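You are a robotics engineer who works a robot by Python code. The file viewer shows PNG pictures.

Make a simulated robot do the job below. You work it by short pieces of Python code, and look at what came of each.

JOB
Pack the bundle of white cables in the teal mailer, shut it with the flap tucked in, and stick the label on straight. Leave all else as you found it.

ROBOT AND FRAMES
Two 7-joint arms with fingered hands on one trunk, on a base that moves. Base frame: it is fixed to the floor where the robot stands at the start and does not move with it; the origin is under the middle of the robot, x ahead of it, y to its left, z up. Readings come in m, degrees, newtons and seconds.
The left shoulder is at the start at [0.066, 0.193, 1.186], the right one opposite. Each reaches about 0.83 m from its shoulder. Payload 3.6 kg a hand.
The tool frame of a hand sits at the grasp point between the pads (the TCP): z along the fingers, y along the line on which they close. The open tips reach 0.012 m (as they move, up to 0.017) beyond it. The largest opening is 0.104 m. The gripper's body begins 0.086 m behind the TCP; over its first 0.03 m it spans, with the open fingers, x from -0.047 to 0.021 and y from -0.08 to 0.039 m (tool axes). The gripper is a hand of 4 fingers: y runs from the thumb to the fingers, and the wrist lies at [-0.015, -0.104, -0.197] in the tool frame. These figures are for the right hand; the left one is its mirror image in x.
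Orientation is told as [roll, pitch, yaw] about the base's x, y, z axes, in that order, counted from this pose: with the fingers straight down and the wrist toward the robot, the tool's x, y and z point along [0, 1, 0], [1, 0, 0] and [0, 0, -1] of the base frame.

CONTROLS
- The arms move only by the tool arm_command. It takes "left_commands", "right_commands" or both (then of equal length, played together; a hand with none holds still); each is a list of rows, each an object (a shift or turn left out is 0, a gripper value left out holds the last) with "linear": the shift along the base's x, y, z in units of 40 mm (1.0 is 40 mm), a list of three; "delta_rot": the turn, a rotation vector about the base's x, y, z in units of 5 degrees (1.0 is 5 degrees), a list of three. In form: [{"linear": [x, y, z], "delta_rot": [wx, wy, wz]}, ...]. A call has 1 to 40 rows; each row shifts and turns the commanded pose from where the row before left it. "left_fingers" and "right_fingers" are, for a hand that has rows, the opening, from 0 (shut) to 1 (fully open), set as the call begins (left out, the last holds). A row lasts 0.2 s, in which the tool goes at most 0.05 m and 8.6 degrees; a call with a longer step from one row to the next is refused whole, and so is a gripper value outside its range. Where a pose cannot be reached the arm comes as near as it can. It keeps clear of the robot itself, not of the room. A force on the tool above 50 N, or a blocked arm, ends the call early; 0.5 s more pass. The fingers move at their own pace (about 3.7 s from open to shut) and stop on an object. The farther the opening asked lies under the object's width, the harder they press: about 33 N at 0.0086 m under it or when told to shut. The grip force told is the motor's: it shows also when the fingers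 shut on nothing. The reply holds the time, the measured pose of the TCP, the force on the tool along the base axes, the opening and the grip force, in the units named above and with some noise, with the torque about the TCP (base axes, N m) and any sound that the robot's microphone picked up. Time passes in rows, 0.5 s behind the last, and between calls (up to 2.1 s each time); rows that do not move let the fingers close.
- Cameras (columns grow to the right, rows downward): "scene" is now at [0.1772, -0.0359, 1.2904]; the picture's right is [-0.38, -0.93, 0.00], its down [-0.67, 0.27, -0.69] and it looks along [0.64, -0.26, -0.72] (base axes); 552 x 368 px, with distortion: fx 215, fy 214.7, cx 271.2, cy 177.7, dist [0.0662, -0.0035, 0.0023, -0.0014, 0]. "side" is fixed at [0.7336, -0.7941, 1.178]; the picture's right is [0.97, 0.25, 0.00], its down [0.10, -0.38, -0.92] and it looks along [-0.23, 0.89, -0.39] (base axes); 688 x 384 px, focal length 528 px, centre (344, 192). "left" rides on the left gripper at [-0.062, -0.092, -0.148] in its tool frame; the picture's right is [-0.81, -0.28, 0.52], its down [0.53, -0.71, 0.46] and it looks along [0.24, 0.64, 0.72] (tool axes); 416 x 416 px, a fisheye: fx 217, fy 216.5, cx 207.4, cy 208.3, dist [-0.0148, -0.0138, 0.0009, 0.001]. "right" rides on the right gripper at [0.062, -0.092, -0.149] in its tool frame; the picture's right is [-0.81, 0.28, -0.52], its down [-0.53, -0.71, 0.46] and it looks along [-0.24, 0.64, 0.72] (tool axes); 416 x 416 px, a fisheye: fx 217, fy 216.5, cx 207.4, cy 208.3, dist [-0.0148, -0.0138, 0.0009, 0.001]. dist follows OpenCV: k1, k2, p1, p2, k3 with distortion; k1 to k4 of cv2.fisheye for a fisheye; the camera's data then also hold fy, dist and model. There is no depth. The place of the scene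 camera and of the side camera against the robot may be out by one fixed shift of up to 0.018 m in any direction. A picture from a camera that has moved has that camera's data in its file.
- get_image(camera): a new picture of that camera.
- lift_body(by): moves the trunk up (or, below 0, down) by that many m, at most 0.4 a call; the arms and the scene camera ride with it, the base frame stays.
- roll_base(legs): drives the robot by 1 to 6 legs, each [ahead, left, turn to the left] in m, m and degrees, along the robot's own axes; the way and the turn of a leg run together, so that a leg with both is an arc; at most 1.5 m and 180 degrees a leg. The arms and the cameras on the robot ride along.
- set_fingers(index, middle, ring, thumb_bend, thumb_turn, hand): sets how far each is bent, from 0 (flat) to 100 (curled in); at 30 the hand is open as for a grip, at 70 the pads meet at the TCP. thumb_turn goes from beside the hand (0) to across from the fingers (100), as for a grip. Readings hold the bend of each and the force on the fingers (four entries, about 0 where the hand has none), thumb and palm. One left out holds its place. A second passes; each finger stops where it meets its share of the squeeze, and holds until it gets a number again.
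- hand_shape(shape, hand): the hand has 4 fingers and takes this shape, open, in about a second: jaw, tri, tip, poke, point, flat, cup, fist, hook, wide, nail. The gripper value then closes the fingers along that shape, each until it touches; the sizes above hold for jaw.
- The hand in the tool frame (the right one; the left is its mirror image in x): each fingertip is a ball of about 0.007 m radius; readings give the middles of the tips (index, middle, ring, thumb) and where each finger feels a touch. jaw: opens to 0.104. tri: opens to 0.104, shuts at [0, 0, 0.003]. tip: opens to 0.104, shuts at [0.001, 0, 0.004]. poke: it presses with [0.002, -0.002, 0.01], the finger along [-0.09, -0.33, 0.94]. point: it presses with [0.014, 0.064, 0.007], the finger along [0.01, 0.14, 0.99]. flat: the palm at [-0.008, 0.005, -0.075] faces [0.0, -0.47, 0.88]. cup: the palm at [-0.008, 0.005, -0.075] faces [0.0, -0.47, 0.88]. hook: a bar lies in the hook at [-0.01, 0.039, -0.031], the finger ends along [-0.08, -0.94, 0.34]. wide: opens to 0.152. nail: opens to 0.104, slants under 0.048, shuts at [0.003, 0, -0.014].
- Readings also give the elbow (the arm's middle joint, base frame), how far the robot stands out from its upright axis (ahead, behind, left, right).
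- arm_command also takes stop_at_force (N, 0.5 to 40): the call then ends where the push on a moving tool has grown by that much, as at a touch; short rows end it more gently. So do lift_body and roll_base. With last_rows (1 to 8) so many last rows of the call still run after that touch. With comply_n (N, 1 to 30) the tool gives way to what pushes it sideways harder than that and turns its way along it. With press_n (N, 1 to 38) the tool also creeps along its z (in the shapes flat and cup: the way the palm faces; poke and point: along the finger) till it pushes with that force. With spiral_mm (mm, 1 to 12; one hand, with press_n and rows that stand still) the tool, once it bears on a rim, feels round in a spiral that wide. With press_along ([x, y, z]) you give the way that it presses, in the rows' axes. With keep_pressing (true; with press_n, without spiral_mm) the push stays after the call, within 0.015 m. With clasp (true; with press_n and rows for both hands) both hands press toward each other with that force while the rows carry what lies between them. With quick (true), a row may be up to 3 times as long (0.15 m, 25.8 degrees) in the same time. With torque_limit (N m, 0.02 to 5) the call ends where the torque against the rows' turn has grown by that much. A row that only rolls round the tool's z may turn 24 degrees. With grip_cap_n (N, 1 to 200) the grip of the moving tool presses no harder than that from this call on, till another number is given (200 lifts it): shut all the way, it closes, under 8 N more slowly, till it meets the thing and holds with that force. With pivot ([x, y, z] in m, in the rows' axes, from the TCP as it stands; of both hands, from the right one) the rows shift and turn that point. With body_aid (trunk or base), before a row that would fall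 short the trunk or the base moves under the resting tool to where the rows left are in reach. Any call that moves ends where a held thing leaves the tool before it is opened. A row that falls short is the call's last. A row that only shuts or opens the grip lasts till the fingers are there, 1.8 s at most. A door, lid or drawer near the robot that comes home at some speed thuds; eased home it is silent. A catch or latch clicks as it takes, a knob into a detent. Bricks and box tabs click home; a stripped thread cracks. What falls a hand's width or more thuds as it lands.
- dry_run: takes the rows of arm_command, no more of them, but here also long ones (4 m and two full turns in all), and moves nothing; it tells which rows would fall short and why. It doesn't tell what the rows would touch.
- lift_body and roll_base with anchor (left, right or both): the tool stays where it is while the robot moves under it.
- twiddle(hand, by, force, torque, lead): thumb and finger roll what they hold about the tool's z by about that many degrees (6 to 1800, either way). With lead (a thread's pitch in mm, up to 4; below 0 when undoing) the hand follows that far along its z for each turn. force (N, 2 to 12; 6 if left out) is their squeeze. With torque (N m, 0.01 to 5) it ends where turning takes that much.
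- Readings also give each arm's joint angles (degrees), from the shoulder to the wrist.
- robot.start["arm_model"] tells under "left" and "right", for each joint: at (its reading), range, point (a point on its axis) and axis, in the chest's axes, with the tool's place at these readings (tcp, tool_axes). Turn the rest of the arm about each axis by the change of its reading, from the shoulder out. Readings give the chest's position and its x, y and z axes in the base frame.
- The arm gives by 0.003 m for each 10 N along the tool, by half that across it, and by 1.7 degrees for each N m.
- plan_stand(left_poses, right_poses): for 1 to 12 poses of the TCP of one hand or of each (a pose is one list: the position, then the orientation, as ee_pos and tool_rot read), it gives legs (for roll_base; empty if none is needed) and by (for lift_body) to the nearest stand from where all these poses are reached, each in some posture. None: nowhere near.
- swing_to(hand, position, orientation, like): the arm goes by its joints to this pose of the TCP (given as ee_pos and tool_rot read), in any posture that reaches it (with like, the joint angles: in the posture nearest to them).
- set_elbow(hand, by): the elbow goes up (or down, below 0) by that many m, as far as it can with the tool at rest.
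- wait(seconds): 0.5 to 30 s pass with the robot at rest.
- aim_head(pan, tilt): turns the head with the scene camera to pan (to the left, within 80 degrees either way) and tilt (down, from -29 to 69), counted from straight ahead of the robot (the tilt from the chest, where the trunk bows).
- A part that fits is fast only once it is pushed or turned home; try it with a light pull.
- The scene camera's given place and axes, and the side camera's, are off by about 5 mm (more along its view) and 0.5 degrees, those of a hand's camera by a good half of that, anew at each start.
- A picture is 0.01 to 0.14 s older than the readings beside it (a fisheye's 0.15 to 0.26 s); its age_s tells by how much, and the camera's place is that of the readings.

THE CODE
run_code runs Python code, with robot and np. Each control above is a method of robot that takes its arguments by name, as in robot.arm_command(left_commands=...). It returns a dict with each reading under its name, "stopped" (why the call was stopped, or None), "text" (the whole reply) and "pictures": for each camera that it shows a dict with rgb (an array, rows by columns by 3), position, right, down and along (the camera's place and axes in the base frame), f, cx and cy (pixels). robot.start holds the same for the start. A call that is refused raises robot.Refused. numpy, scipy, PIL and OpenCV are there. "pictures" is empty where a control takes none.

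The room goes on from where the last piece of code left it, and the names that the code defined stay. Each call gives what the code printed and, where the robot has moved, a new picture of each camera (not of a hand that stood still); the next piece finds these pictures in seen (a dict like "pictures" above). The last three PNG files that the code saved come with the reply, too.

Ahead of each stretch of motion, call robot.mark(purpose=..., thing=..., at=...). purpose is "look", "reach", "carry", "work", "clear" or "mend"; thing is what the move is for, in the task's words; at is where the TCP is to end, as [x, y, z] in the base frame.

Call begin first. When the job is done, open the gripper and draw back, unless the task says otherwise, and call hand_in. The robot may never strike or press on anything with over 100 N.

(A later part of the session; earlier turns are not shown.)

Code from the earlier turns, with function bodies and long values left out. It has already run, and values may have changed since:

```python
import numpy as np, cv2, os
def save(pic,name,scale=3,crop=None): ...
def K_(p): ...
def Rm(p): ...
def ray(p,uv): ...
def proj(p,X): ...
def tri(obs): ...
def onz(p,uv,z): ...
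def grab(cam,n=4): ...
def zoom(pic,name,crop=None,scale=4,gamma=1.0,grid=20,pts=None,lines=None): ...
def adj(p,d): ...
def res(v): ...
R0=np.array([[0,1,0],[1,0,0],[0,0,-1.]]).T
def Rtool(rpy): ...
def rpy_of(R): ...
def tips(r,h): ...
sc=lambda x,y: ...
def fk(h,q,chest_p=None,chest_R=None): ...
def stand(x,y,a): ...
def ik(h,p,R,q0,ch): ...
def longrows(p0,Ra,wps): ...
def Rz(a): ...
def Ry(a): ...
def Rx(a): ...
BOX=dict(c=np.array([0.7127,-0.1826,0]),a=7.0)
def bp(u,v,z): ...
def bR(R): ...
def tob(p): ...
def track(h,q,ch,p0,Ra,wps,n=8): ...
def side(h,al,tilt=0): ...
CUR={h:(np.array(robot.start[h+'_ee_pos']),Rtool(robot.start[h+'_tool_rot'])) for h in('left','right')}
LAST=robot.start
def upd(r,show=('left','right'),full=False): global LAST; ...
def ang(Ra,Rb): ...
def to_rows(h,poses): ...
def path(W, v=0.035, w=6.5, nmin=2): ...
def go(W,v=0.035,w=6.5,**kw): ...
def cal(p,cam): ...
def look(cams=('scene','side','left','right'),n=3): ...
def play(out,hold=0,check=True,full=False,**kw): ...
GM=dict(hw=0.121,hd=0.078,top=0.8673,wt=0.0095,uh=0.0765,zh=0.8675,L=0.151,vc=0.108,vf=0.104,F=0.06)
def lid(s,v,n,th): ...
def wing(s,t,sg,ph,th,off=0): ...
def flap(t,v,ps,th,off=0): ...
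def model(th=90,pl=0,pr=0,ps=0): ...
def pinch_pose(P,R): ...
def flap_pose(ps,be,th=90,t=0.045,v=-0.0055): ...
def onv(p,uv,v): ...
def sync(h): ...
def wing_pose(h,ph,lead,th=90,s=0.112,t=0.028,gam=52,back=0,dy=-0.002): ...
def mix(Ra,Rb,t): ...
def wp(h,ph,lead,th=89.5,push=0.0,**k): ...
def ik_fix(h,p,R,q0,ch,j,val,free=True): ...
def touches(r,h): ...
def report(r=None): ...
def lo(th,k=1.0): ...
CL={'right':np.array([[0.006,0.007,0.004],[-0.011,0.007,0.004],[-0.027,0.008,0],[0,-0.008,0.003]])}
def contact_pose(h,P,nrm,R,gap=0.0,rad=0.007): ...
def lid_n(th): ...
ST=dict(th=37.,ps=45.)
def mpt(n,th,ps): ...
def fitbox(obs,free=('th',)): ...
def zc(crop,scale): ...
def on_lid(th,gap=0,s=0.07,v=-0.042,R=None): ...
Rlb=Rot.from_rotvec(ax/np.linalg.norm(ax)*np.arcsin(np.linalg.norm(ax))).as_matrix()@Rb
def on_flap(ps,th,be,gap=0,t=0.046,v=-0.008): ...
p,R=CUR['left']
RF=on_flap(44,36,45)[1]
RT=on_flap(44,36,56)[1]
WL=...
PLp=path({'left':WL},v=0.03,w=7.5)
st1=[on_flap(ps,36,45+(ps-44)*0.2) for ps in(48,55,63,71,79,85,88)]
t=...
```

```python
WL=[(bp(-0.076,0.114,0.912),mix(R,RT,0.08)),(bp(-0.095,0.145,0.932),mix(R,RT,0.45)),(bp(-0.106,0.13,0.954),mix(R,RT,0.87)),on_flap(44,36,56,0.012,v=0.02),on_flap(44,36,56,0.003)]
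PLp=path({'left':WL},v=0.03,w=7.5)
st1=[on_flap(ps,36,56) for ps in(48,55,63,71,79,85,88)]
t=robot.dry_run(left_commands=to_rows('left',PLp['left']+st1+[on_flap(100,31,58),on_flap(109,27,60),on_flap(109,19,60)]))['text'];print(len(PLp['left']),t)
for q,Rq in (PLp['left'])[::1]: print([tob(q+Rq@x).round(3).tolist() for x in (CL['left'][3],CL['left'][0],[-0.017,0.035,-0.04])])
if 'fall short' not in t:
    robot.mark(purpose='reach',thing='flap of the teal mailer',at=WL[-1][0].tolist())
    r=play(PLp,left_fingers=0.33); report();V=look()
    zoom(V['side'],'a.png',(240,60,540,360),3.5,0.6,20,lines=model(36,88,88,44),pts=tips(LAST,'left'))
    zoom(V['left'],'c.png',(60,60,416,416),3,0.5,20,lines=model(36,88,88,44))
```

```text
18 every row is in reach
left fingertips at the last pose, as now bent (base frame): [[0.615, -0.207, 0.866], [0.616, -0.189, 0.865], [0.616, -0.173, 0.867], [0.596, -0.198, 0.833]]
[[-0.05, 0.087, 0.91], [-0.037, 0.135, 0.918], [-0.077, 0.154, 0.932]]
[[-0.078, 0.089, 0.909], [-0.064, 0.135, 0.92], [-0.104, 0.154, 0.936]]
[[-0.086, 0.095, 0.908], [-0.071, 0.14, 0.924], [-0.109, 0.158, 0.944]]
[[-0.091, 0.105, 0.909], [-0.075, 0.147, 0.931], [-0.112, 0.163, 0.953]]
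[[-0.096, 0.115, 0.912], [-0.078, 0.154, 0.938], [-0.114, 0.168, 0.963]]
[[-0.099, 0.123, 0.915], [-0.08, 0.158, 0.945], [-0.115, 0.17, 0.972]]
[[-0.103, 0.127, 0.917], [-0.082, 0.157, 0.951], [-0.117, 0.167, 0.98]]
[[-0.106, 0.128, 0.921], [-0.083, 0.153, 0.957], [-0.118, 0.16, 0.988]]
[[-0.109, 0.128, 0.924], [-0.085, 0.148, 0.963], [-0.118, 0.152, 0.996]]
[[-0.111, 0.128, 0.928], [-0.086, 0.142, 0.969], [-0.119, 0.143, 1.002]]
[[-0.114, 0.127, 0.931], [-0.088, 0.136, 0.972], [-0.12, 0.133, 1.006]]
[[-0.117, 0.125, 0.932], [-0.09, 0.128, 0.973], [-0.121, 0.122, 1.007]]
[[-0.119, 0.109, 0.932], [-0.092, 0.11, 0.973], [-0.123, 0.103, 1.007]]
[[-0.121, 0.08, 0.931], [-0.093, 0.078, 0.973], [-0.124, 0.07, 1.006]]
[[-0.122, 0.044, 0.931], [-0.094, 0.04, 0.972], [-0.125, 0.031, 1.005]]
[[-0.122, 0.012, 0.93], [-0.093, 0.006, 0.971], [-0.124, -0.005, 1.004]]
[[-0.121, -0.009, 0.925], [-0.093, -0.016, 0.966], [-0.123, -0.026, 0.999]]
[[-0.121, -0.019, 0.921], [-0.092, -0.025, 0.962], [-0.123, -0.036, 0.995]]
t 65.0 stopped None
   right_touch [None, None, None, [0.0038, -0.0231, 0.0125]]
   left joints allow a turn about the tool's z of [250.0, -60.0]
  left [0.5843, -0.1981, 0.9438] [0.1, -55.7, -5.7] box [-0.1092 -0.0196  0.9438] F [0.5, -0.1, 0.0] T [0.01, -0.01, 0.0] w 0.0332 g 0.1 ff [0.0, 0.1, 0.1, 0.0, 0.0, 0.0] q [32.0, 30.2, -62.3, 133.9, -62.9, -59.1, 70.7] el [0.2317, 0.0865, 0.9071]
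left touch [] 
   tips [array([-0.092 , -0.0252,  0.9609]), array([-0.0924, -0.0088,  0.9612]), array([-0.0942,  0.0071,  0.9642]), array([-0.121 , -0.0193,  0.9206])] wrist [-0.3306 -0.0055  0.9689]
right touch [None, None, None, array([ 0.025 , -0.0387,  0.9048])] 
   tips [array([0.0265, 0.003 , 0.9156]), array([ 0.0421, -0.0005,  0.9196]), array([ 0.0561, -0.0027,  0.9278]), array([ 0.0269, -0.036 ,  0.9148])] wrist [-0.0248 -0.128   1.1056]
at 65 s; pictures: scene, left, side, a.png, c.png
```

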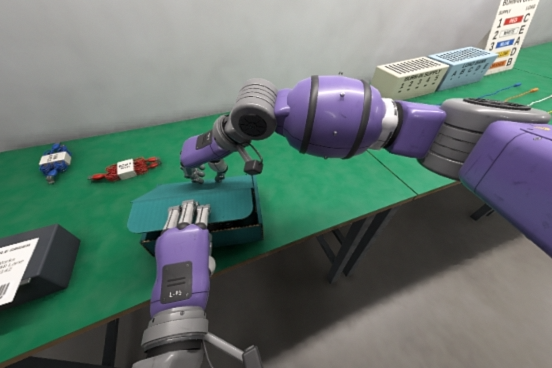

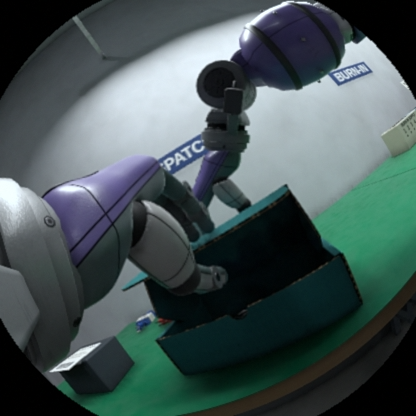

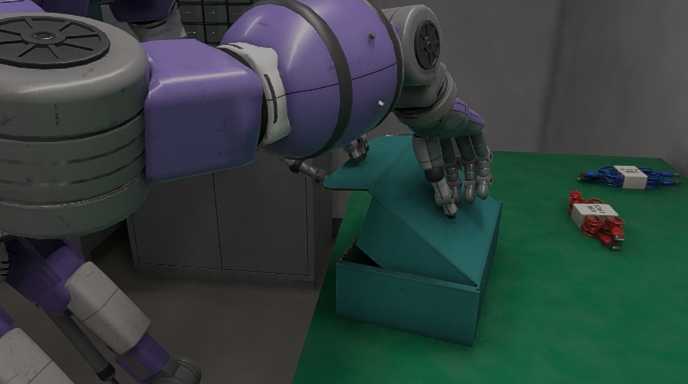

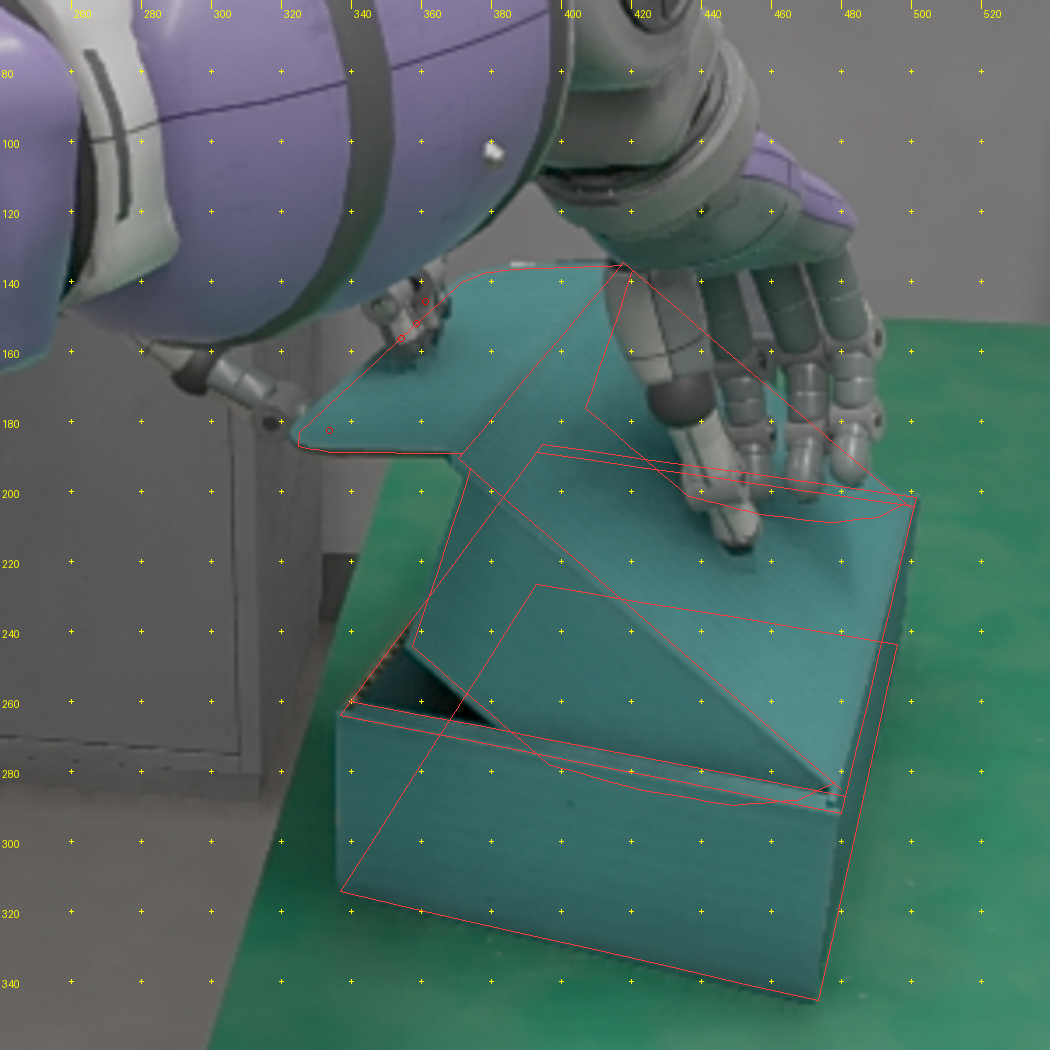

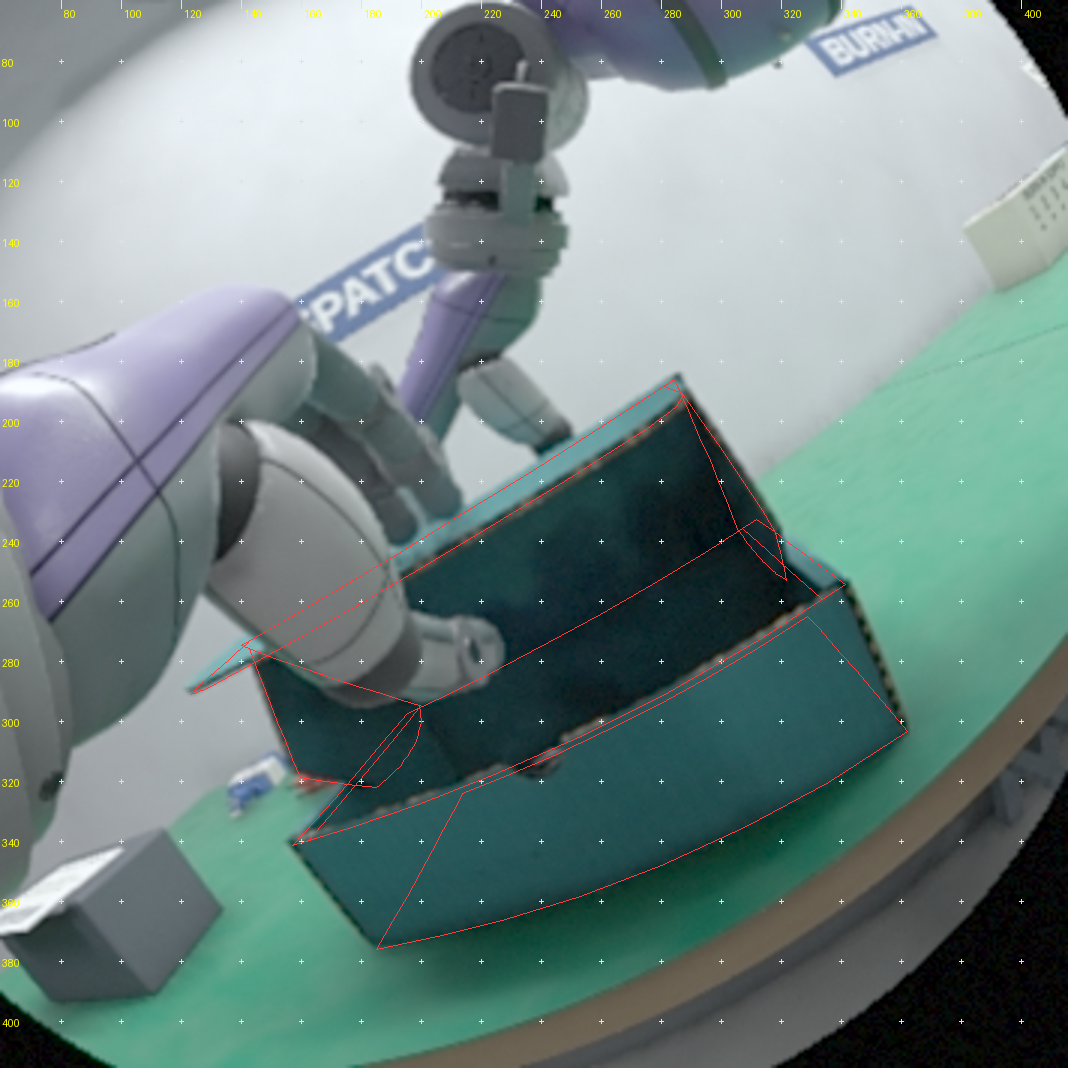

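```python
def RL_(th,g=-0.0025): return on_lid(th+0.8,g,v=-0.036)
CUR['right']=RL_(36.2)
S1=[(47,36,.050),(54,35.8,.0495),(62,35.5,.0485),(70,35.1,.0475),(78,34.7,.0465),(85,34.3,.0455),(90,34,.045)]
robot.mark(purpose='work',thing='flap of the teal mailer',at=on_flap(108,19,60)[0].tolist())
r=play({'left':[on_flap(ps,th,56,t=t) for ps,th,t in S1],'right':[RL_(th) for ps,th,t in S1]},hold=2)
report();V=look();print(LAST['left_fingertips'])
zoom(V['side'],'a.png',(280,120,520,360),4,0.6,20,lines=model(34,88,88,90),pts=tips(LAST,'left'))
zoom(V['right'],'c.png',(0,40,300,400),3,0.5,20,lines=model(34,88,88,90))
```

```text
t 67.3 stopped None
   left_mean force [-3.1, 0.44, 2.4]
   left_touch [None, [0.0077, 0.0223, 0.0118], None, None]
   right_mean force [0.41, -0.01, 0.71]
   right_touch [None, None, None, [0.0038, -0.0227, 0.012]]
   left joints allow a turn about the tool's z of [220.0, -70.0]
   right joints allow a turn about the tool's z of [110.0, -160.0]
  left [0.5948, -0.1987, 0.9033] [-0.1, -56.1, -5.6] box [-0.0987 -0.0191  0.9033] F [-3.1, 1.6, 1.3] T [-0.02, -0.11, 0.02] w 0.0335 g 0.0 ff [0.3, 3.6, 0.0, 0.0, 0.0, 0.0] q [30.5, 29.8, -61.8, 125.4, -69.4, -54.8, 80.2] el [0.2237, 0.0867, 0.9048]
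  right [0.7191, -0.2088, 0.9157] [-15.3, -4.0, 76.5] box [ 0.026  -0.0165  0.9157] F [0.4, 0.9, -0.2] T [-0.01, 0.0, 0.03] w 0.0232 g 0.0 ff [0.0, 0.0, 0.0, 0.1, 0.8, 0.0] q [94.5, 38.1, -75.8, 101.8, 64.9, -50.9, -10.4] el [0.5204, -0.5658, 1.0959]
left touch [None, array([-0.0765, -0.0114,  0.9152]), None, None] 
   tips [array([-0.0816, -0.0247,  0.9205]), array([-0.082 , -0.0083,  0.9208]), array([-0.0838,  0.0076,  0.9238]), array([-0.1104, -0.0189,  0.88  ])] wrist [-0.3203 -0.0048  0.9268]
right touch [None, None, None, array([ 0.0226, -0.038 ,  0.9016])] 
   tips [array([0.0242, 0.0033, 0.9119]), array([ 0.0398, -0.0003,  0.9158]), array([ 0.0538, -0.0024,  0.9241]), array([ 0.0241, -0.0356,  0.9113])] wrist [-0.0268 -0.1278  1.1019]
[[-0.0056, 0.0238, 0.0046], [0.0108, 0.0239, 0.0041], [0.0267, 0.0254, 0.001], [0.0003, -0.0258, 0.0033]]
at 67 s; pictures: scene, left, side, a.png, c.png
```

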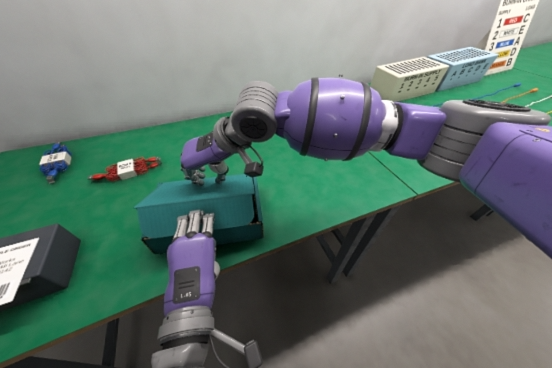

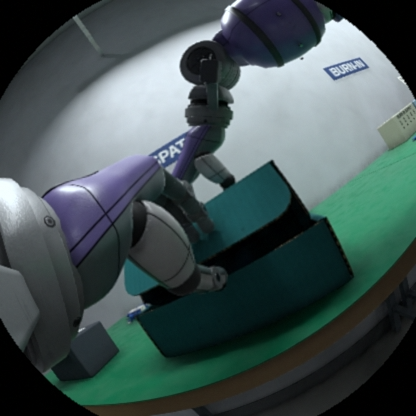

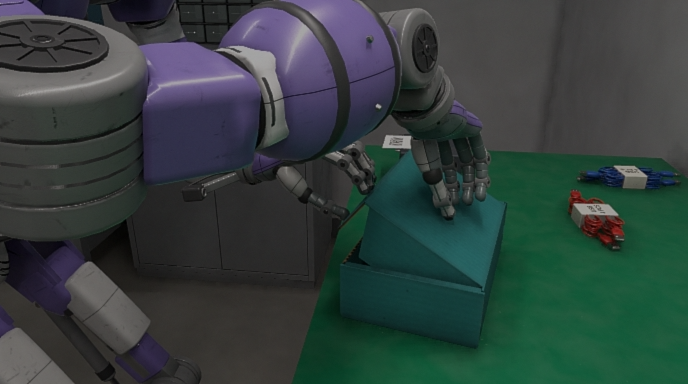

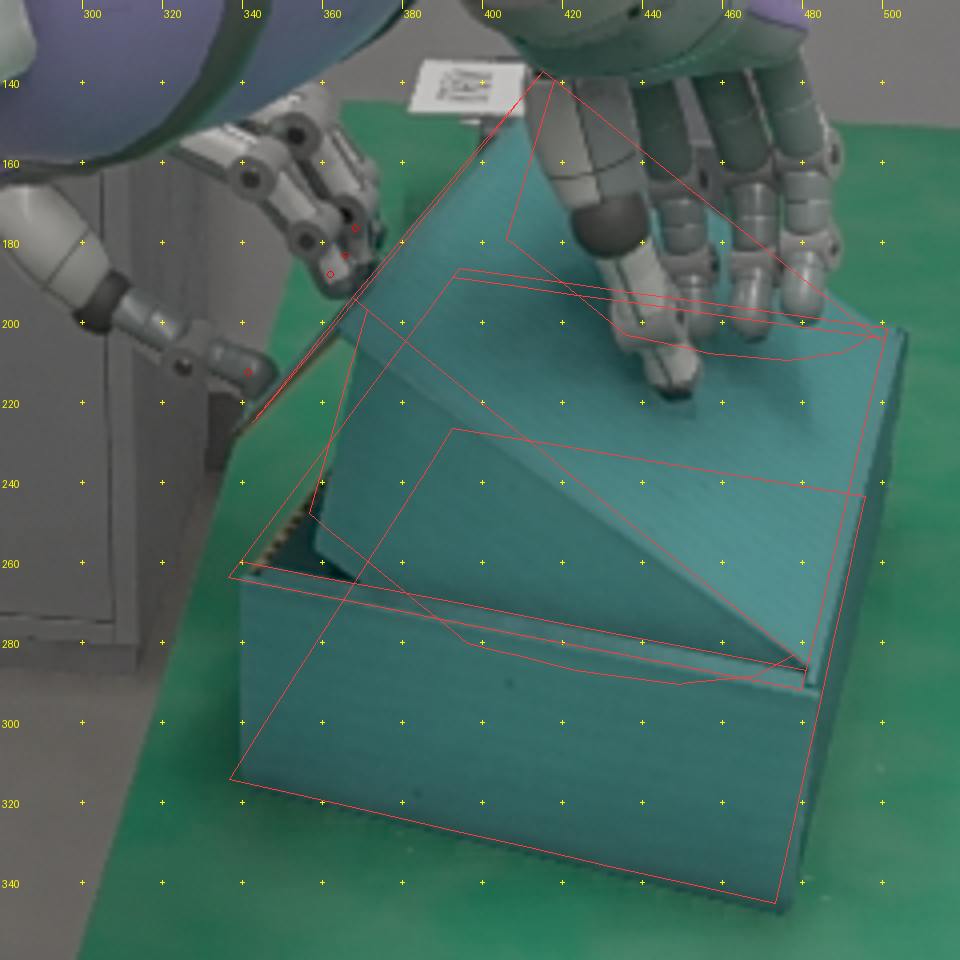

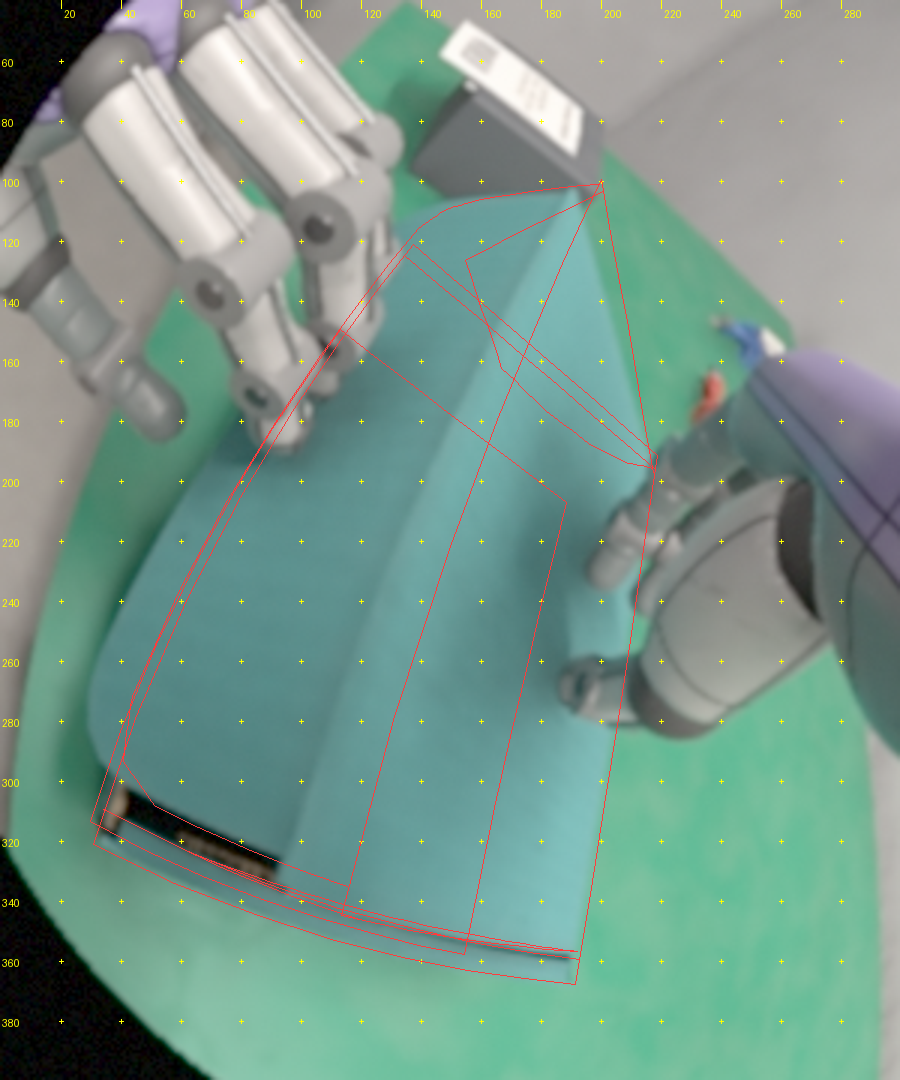

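```python
a=zc((280,120),4);ST['th']=30
fitbox([(V['side'],'BRT',a(820,697)),(V['side'],'FRB',a(241,785)),(V['side'],'FRT',a(241,579)),(V['side'],'BRB',a(790,912)),(V['side'],'cR',a(333,329)),(V['side'],'BLT',a(909,331))])
e=onv(V['side'],a(262,410),-0.104);cr=onv(V['side'],a(335,330),-0.104);print(e,cr,ST['th']+np.degrees(np.arctan2(cr[2]-e[2],cr[0]-e[0])))
report()
zoom(V['left'],'a.png',(100,130,380,380),4,0.5,20,lines=model(ST['th'],88,88,80))
zoom(V['right'],'c.png',(0,40,300,400),3,0.5,20,lines=model(ST['th'],88,88,80))
```

```text
{'c': array([ 0.7   , -0.1913,  0.    ]), 'a': np.float64(-6.592641798977779)} {'th': np.float64(29.3890867020131), 'ps': 45.0} [-1.1 -0.  -0.  -0.7 -0.   0.3 -0.4 -0.1  1.9  1.3 -0.5  0.5 -0. ]
[-0.0785 -0.104   0.9119] [-0.0577 -0.104   0.9395] 82.34181517766623
left touch [None, array([-0.0816, -0.0114,  0.9152]), None, None] 
   tips [array([-0.0865, -0.0248,  0.9205]), array([-0.0871, -0.0084,  0.9208]), array([-0.0891,  0.0075,  0.9238]), array([-0.1153, -0.0194,  0.88  ])] wrist [-0.3254 -0.0079  0.9268]
right touch [None, None, None, array([ 0.0178, -0.0368,  0.9016])] 
   tips [array([0.0189, 0.0046, 0.9119]), array([0.0345, 0.0012, 0.9158]), array([ 0.0486, -0.0008,  0.9241]), array([ 0.0194, -0.0343,  0.9113])] wrist [-0.0304 -0.1271  1.1019]
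at 67 s; pictures: a.png, c.png
```

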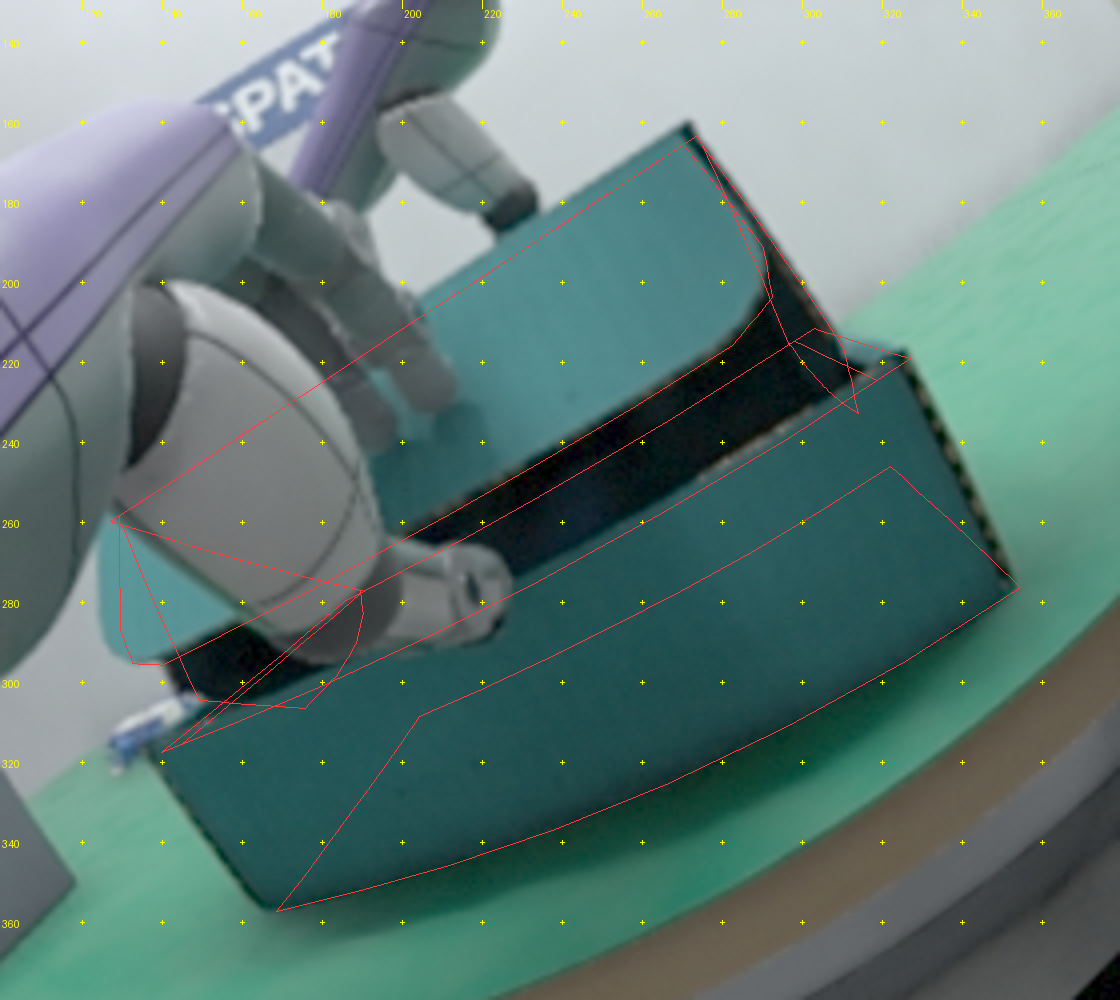

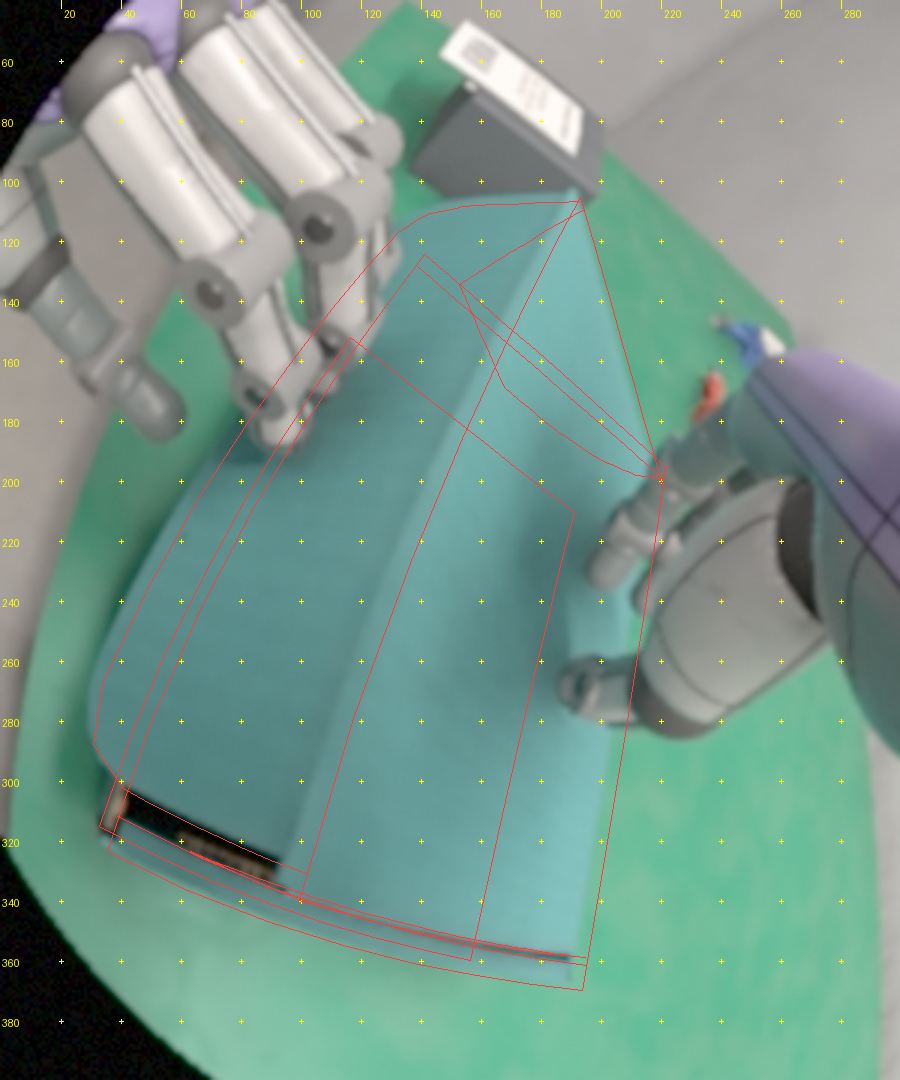

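```python
GM['L']=0.152;BOX['c']=bp(-0.001,0,0);Rl=bR(Rlb)
print(sync('left'),sync('right'))
def RL_(th,g,s): return on_lid(th,g,s=s,v=-0.035)
def FL_(ps,th,t,g=0,be=56): return on_flap(ps,th,be,g,t=t)
S2=[(82,29.5,.0355,.0015,.063),(82,29.5,.0355,.001,.05),(84,29.5,.0355,-.0005,.043),(89,29.5,.036,-.0012,.042),(94,29.5,.036,-.0015,.042),(98,29.5,.036,-.0015,.042),(101,29.5,.036,-.0015,.042)]
r=play({'left':[FL_(ps,th,t) for ps,th,t,g,s in S2],'right':[RL_(th,g,s) for ps,th,t,g,s in S2]},hold=2)
report();V=look();print(LAST['left_fingertips'])
zoom(V['side'],'a.png',(280,120,520,360),4,0.6,20,lines=model(29.5,88,88,100),pts=tips(LAST,'left'))
zoom(V['right'],'c.png',(0,40,300,400),3,0.5,20,lines=model(29.5,88,88,100))
```

```text
[ 0.0004  0.0004 -0.0018] [0.0002 0.     0.0002]
t 69.6 stopped None
   left_mean force [-5.16, 1.86, 1.72]
   left_touch [[-0.0097, 0.0241, 0.0124], None, None, None]
   right_mean force [1.46, -0.1, 4.21]
   right_touch [[0.0096, 0.019, 0.0115], None, None, [0.0031, -0.0218, 0.0121]]
   left joints allow a turn about the tool's z of [220.0, -70.0]
   right joints allow a turn about the tool's z of [120.0, -150.0]
  left [0.6032, -0.1988, 0.8922] [-0.2, -55.8, -6.9] box [-0.0943 -0.0186  0.8922] F [-5.3, 1.5, 2.5] T [-0.07, -0.11, -0.06] w 0.0344 g 0.0 ff [5.5, 0.2, 0.0, 0.1, 0.0, 0.1] q [32.0, 30.2, -62.1, 123.0, -69.0, -53.5, 82.5] el [0.233, 0.0904, 0.9054]
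  right [0.7436, -0.2112, 0.9004] [-14.8, -3.5, 76.1] box [ 0.0466 -0.0148  0.9004] F [1.4, 0.3, 3.4] T [-0.01, 0.0, 0.04] w 0.0232 g 0.0 ff [2.0, 0.0, 0.0, 0.0, 2.2, 0.0] q [93.8, 35.9, -75.9, 94.5, 67.6, -48.9, -15.9] el [0.5277, -0.5603, 1.0912]
left touch [array([-0.0706, -0.0285,  0.9052]), None, None, None] 
   tips [array([-0.0783, -0.0251,  0.9087]), array([-0.0756, -0.0086,  0.9111]), array([-0.079 ,  0.008 ,  0.9126]), array([-0.1061, -0.0182,  0.869 ])] wrist [-0.3156 -0.0017  0.9169]
right touch [array([0.0428, 0.0057, 0.888 ]), None, None, array([ 0.044 , -0.0356,  0.8866])] 
   tips [array([0.043 , 0.0046, 0.8954]), array([0.0602, 0.0016, 0.9003]), array([ 0.0744, -0.0005,  0.9084]), array([ 0.0463, -0.034 ,  0.8969])] wrist [-0.0037 -0.125   1.088 ]
[[-0.0064, 0.0227, 0.004], [0.0101, 0.0261, 0.0048], [0.0267, 0.0254, 0.001], [0.0003, -0.0258, 0.0033]]
at 70 s; pictures: scene, right, left, side, a.png, c.png
```

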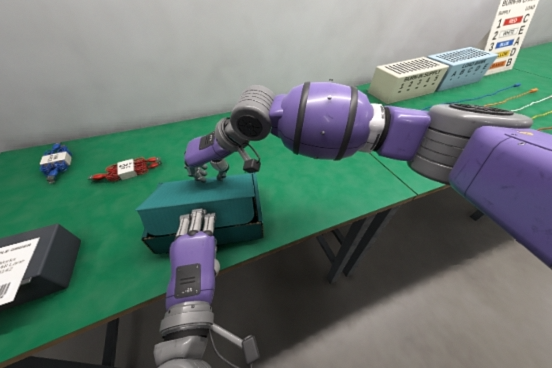

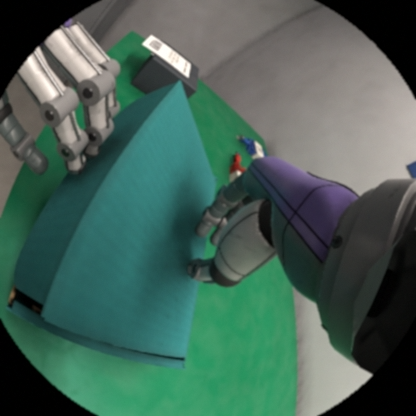

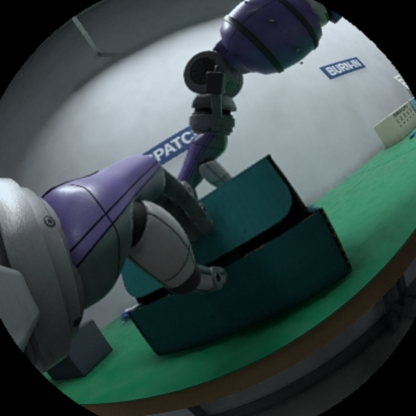

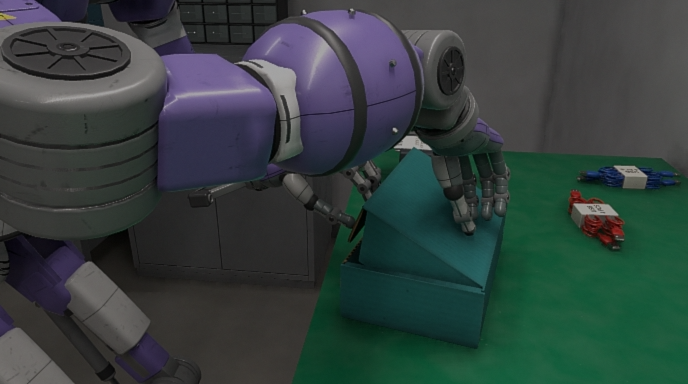

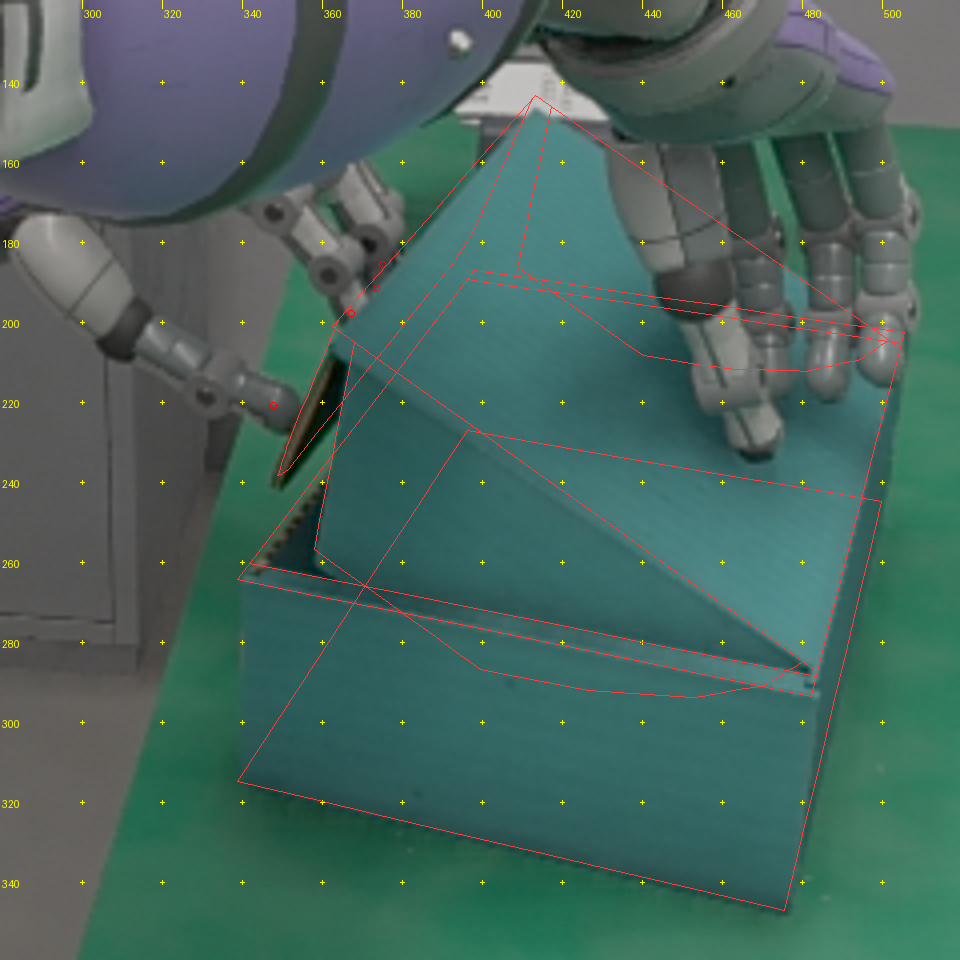

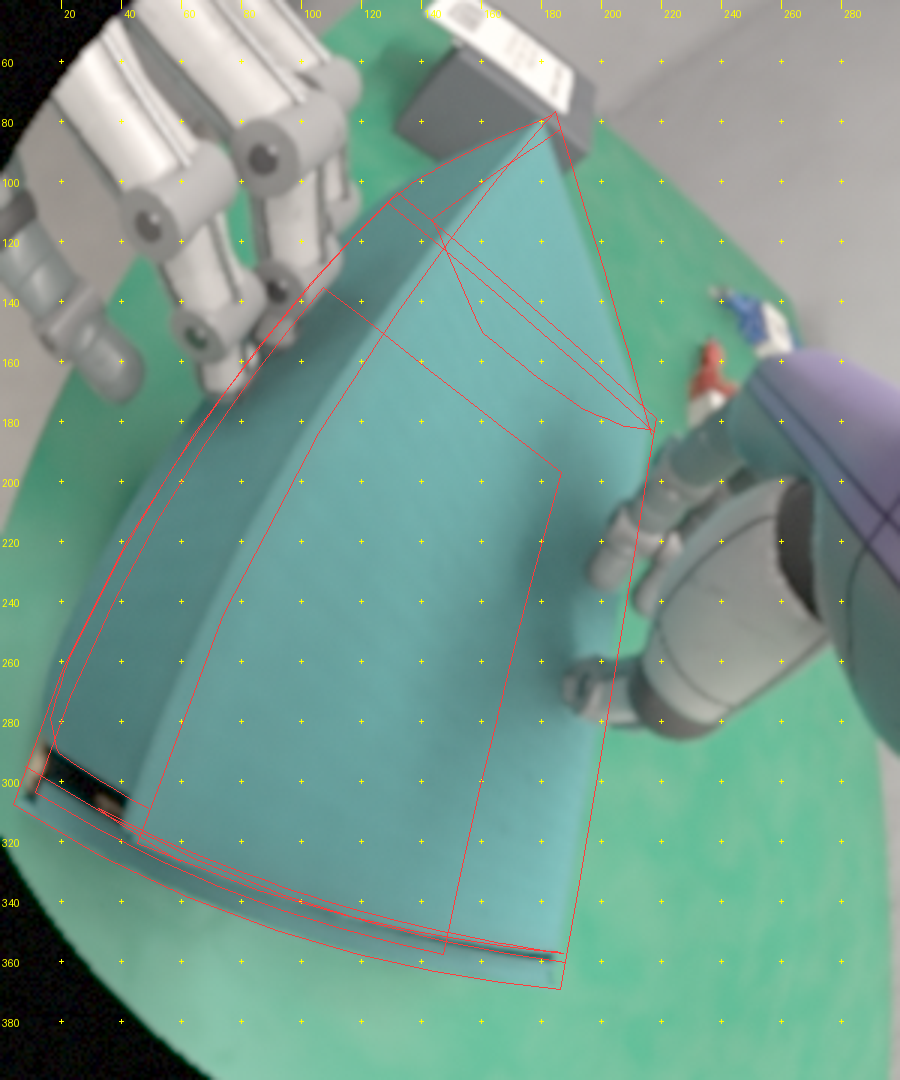

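```python
print(sync('left'),sync('right'))
S3=[(102,28,.034,-.0003,.042),(106,27.2,.034,-.0008,.042),(109,26.4,.034,-.0012,.042),(110,25.7,.034,-.0015,.042)]
r=play({'left':[FL_(ps,th,t,be=56+i) for i,(ps,th,t,g,s) in enumerate(S3)],'right':[RL_(th,g,s) for ps,th,t,g,s in S3]},hold=2)
report();V=look()
zoom(V['side'],'a.png',(320,170,420,290),8,0.6,10,lines=model(25.7,88,88,107))
zoom(V['left'],'c.png',(100,130,380,380),4,0.5,20,lines=model(25.7,88,88,107))
```

```text
[ 0.0009 -0.0007  0.0011] [-0.0011 -0.0004 -0.0022]
t 70.9 stopped None
   left_mean force [-4.9, 1.36, 1.9]
   left_touch [[-0.01, 0.0263, 0.0118], None, None, None]
   right_mean force [3.55, 0.09, 4.32]
   right_touch [None, None, None, [0.0033, -0.0227, 0.0117]]
   left joints allow a turn about the tool's z of [210.0, -70.0]
   right joints allow a turn about the tool's z of [120.0, -150.0]
  left [0.6078, -0.1989, 0.8816] [0.0, -59.2, -6.5] box [-0.0897 -0.0182  0.8816] F [-4.9, 1.3, 1.3] T [0.0, -0.15, -0.06] w 0.0338 g 0.1 ff [5.6, 0.0, 0.1, 0.0, 0.1, 0.1] q [31.6, 29.3, -62.6, 117.9, -77.6, -52.5, 90.5] el [0.2334, 0.0851, 0.9056]
  right [0.7422, -0.2118, 0.8992] [-14.7, -3.7, 75.5] box [ 0.0452 -0.0155  0.8992] F [4.6, 0.0, 4.2] T [-0.06, -0.01, 0.08] w 0.0233 g 0.1 ff [0.0, 0.1, 0.1, 0.0, 5.1, 0.0] q [93.6, 35.9, -75.9, 94.8, 67.0, -48.9, -15.1] el [0.5245, -0.5589, 1.0895]
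left touch [array([-0.0661, -0.0281,  0.8981]), None, None, None] 
   tips [array([-0.0736, -0.0242,  0.9009]), array([-0.0739, -0.0072,  0.9009]), array([-0.0759,  0.0086,  0.9029]), array([-0.1001, -0.0179,  0.8577])] wrist [-0.3122 -0.0035  0.8931]
right touch [None, None, None, array([ 0.042 , -0.0372,  0.8856])] 
   tips [array([0.0418, 0.0039, 0.8943]), array([0.0591, 0.0007, 0.8991]), array([ 0.0732, -0.0015,  0.9072]), array([ 0.0448, -0.0348,  0.8956])] wrist [-0.0059 -0.1259  1.0864]
at 71 s; pictures: scene, left, side, a.png, c.png
```

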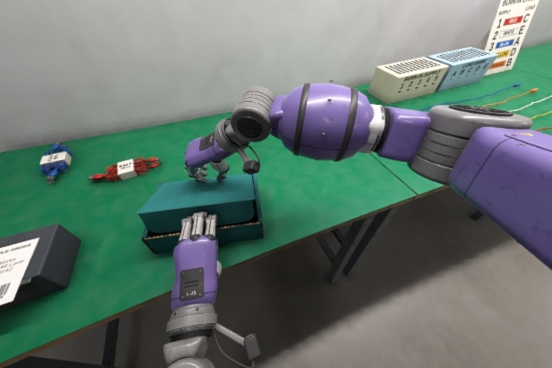

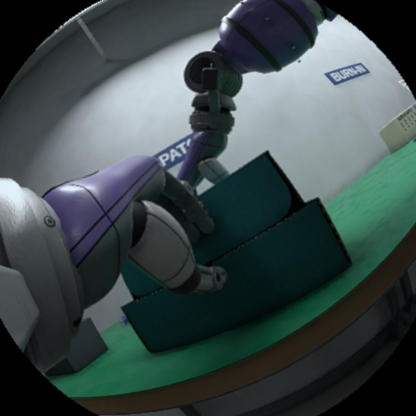

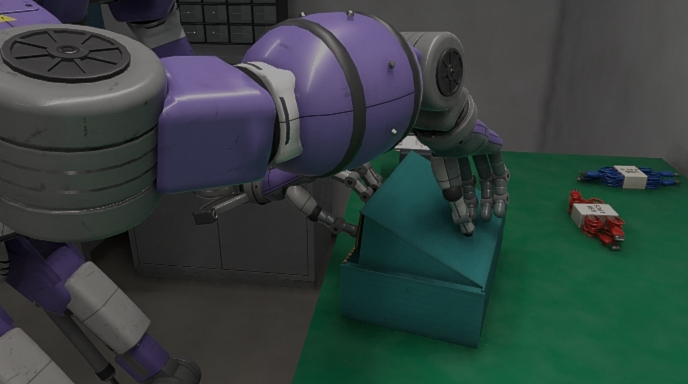

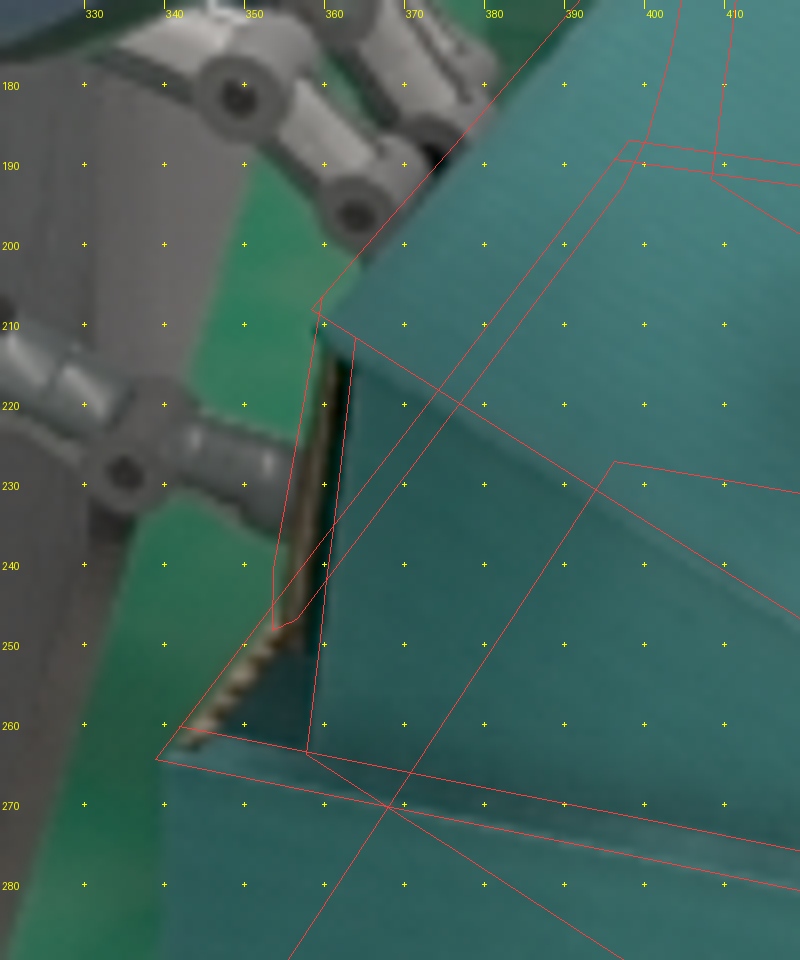

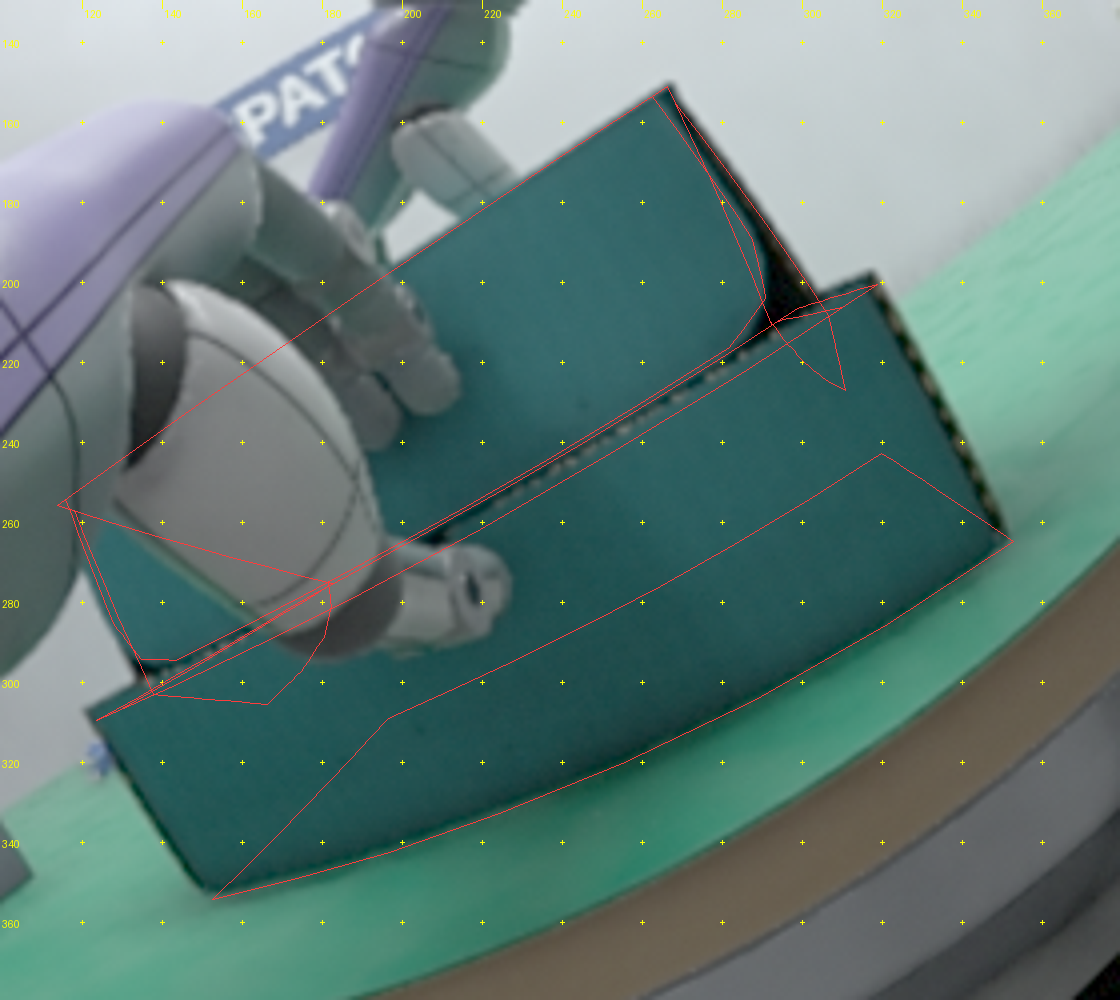

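```python
CUR['left']=FL_(110,25.7,.034,be=59);CUR['right']=RL_(25.7,-.0015,.042)
S4=[(110,24.5),(110,22.8),(109.5,21),(108.5,19.3),(107,18),(106,17.2)]
r=play({'left':[FL_(ps,th,.034,be=59) for ps,th in S4],'right':[RL_(th,-.002,.042) for ps,th in S4]},hold=2)
report();V=look()
zoom(V['side'],'a.png',(320,170,420,290),8,0.6,10,lines=model(17.2,88,88,104))
zoom(V['left'],'c.png',(100,130,380,380),4,0.5,20)
```

```text
t 72.7 stopped None
   left_mean force [-3.81, 0.36, 0.44]
   left_touch [[-0.0094, 0.0267, 0.0118], None, None, None]
   right_mean force [4.4, 0.59, 5.98]
   right_touch [None, None, None, [0.0032, -0.0224, 0.0121]]
   left joints allow a turn about the tool's z of [200.0, -80.0]
   right joints allow a turn about the tool's z of [120.0, -150.0]
  left [0.6006, -0.1992, 0.8581] [0.2, -59.1, -6.7] box [-0.0969 -0.0193  0.8581] F [-3.4, 0.9, 1.5] T [-0.03, -0.09, -0.03] w 0.0348 g 0.1 ff [3.9, 0.1, 0.0, 0.0, 0.0, 0.0] q [30.4, 29.2, -63.4, 113.9, -82.3, -52.5, 95.8] el [0.2281, 0.0818, 0.9063]
  right [0.7393, -0.2115, 0.8941] [-14.7, -3.7, 75.6] box [ 0.0423 -0.0156  0.8941] F [4.8, 0.6, 5.2] T [-0.1, -0.03, 0.14] w 0.023 g 0.0 ff [0.0, 0.1, 0.0, 0.0, 6.8, 0.0] q [92.9, 36.0, -76.0, 95.2, 66.1, -48.5, -14.6] el [0.5234, -0.5606, 1.0863]
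left touch [array([-0.073 , -0.0287,  0.8749]), None, None, None] 
   tips [array([-0.0807, -0.0254,  0.8773]), array([-0.0809, -0.0084,  0.8774]), array([-0.083 ,  0.0074,  0.8794]), array([-0.1073, -0.0189,  0.8343])] wrist [-0.3193 -0.0045  0.8701]
right touch [None, None, None, array([ 0.0394, -0.0369,  0.8802])] 
   tips [array([0.0389, 0.0038, 0.8892]), array([0.0561, 0.0006, 0.894 ]), array([ 0.0703, -0.0015,  0.9021]), array([ 0.0419, -0.0348,  0.8905])] wrist [-0.0086 -0.126   1.0813]
at 73 s; pictures: scene, right, left, side, a.png, c.png
```

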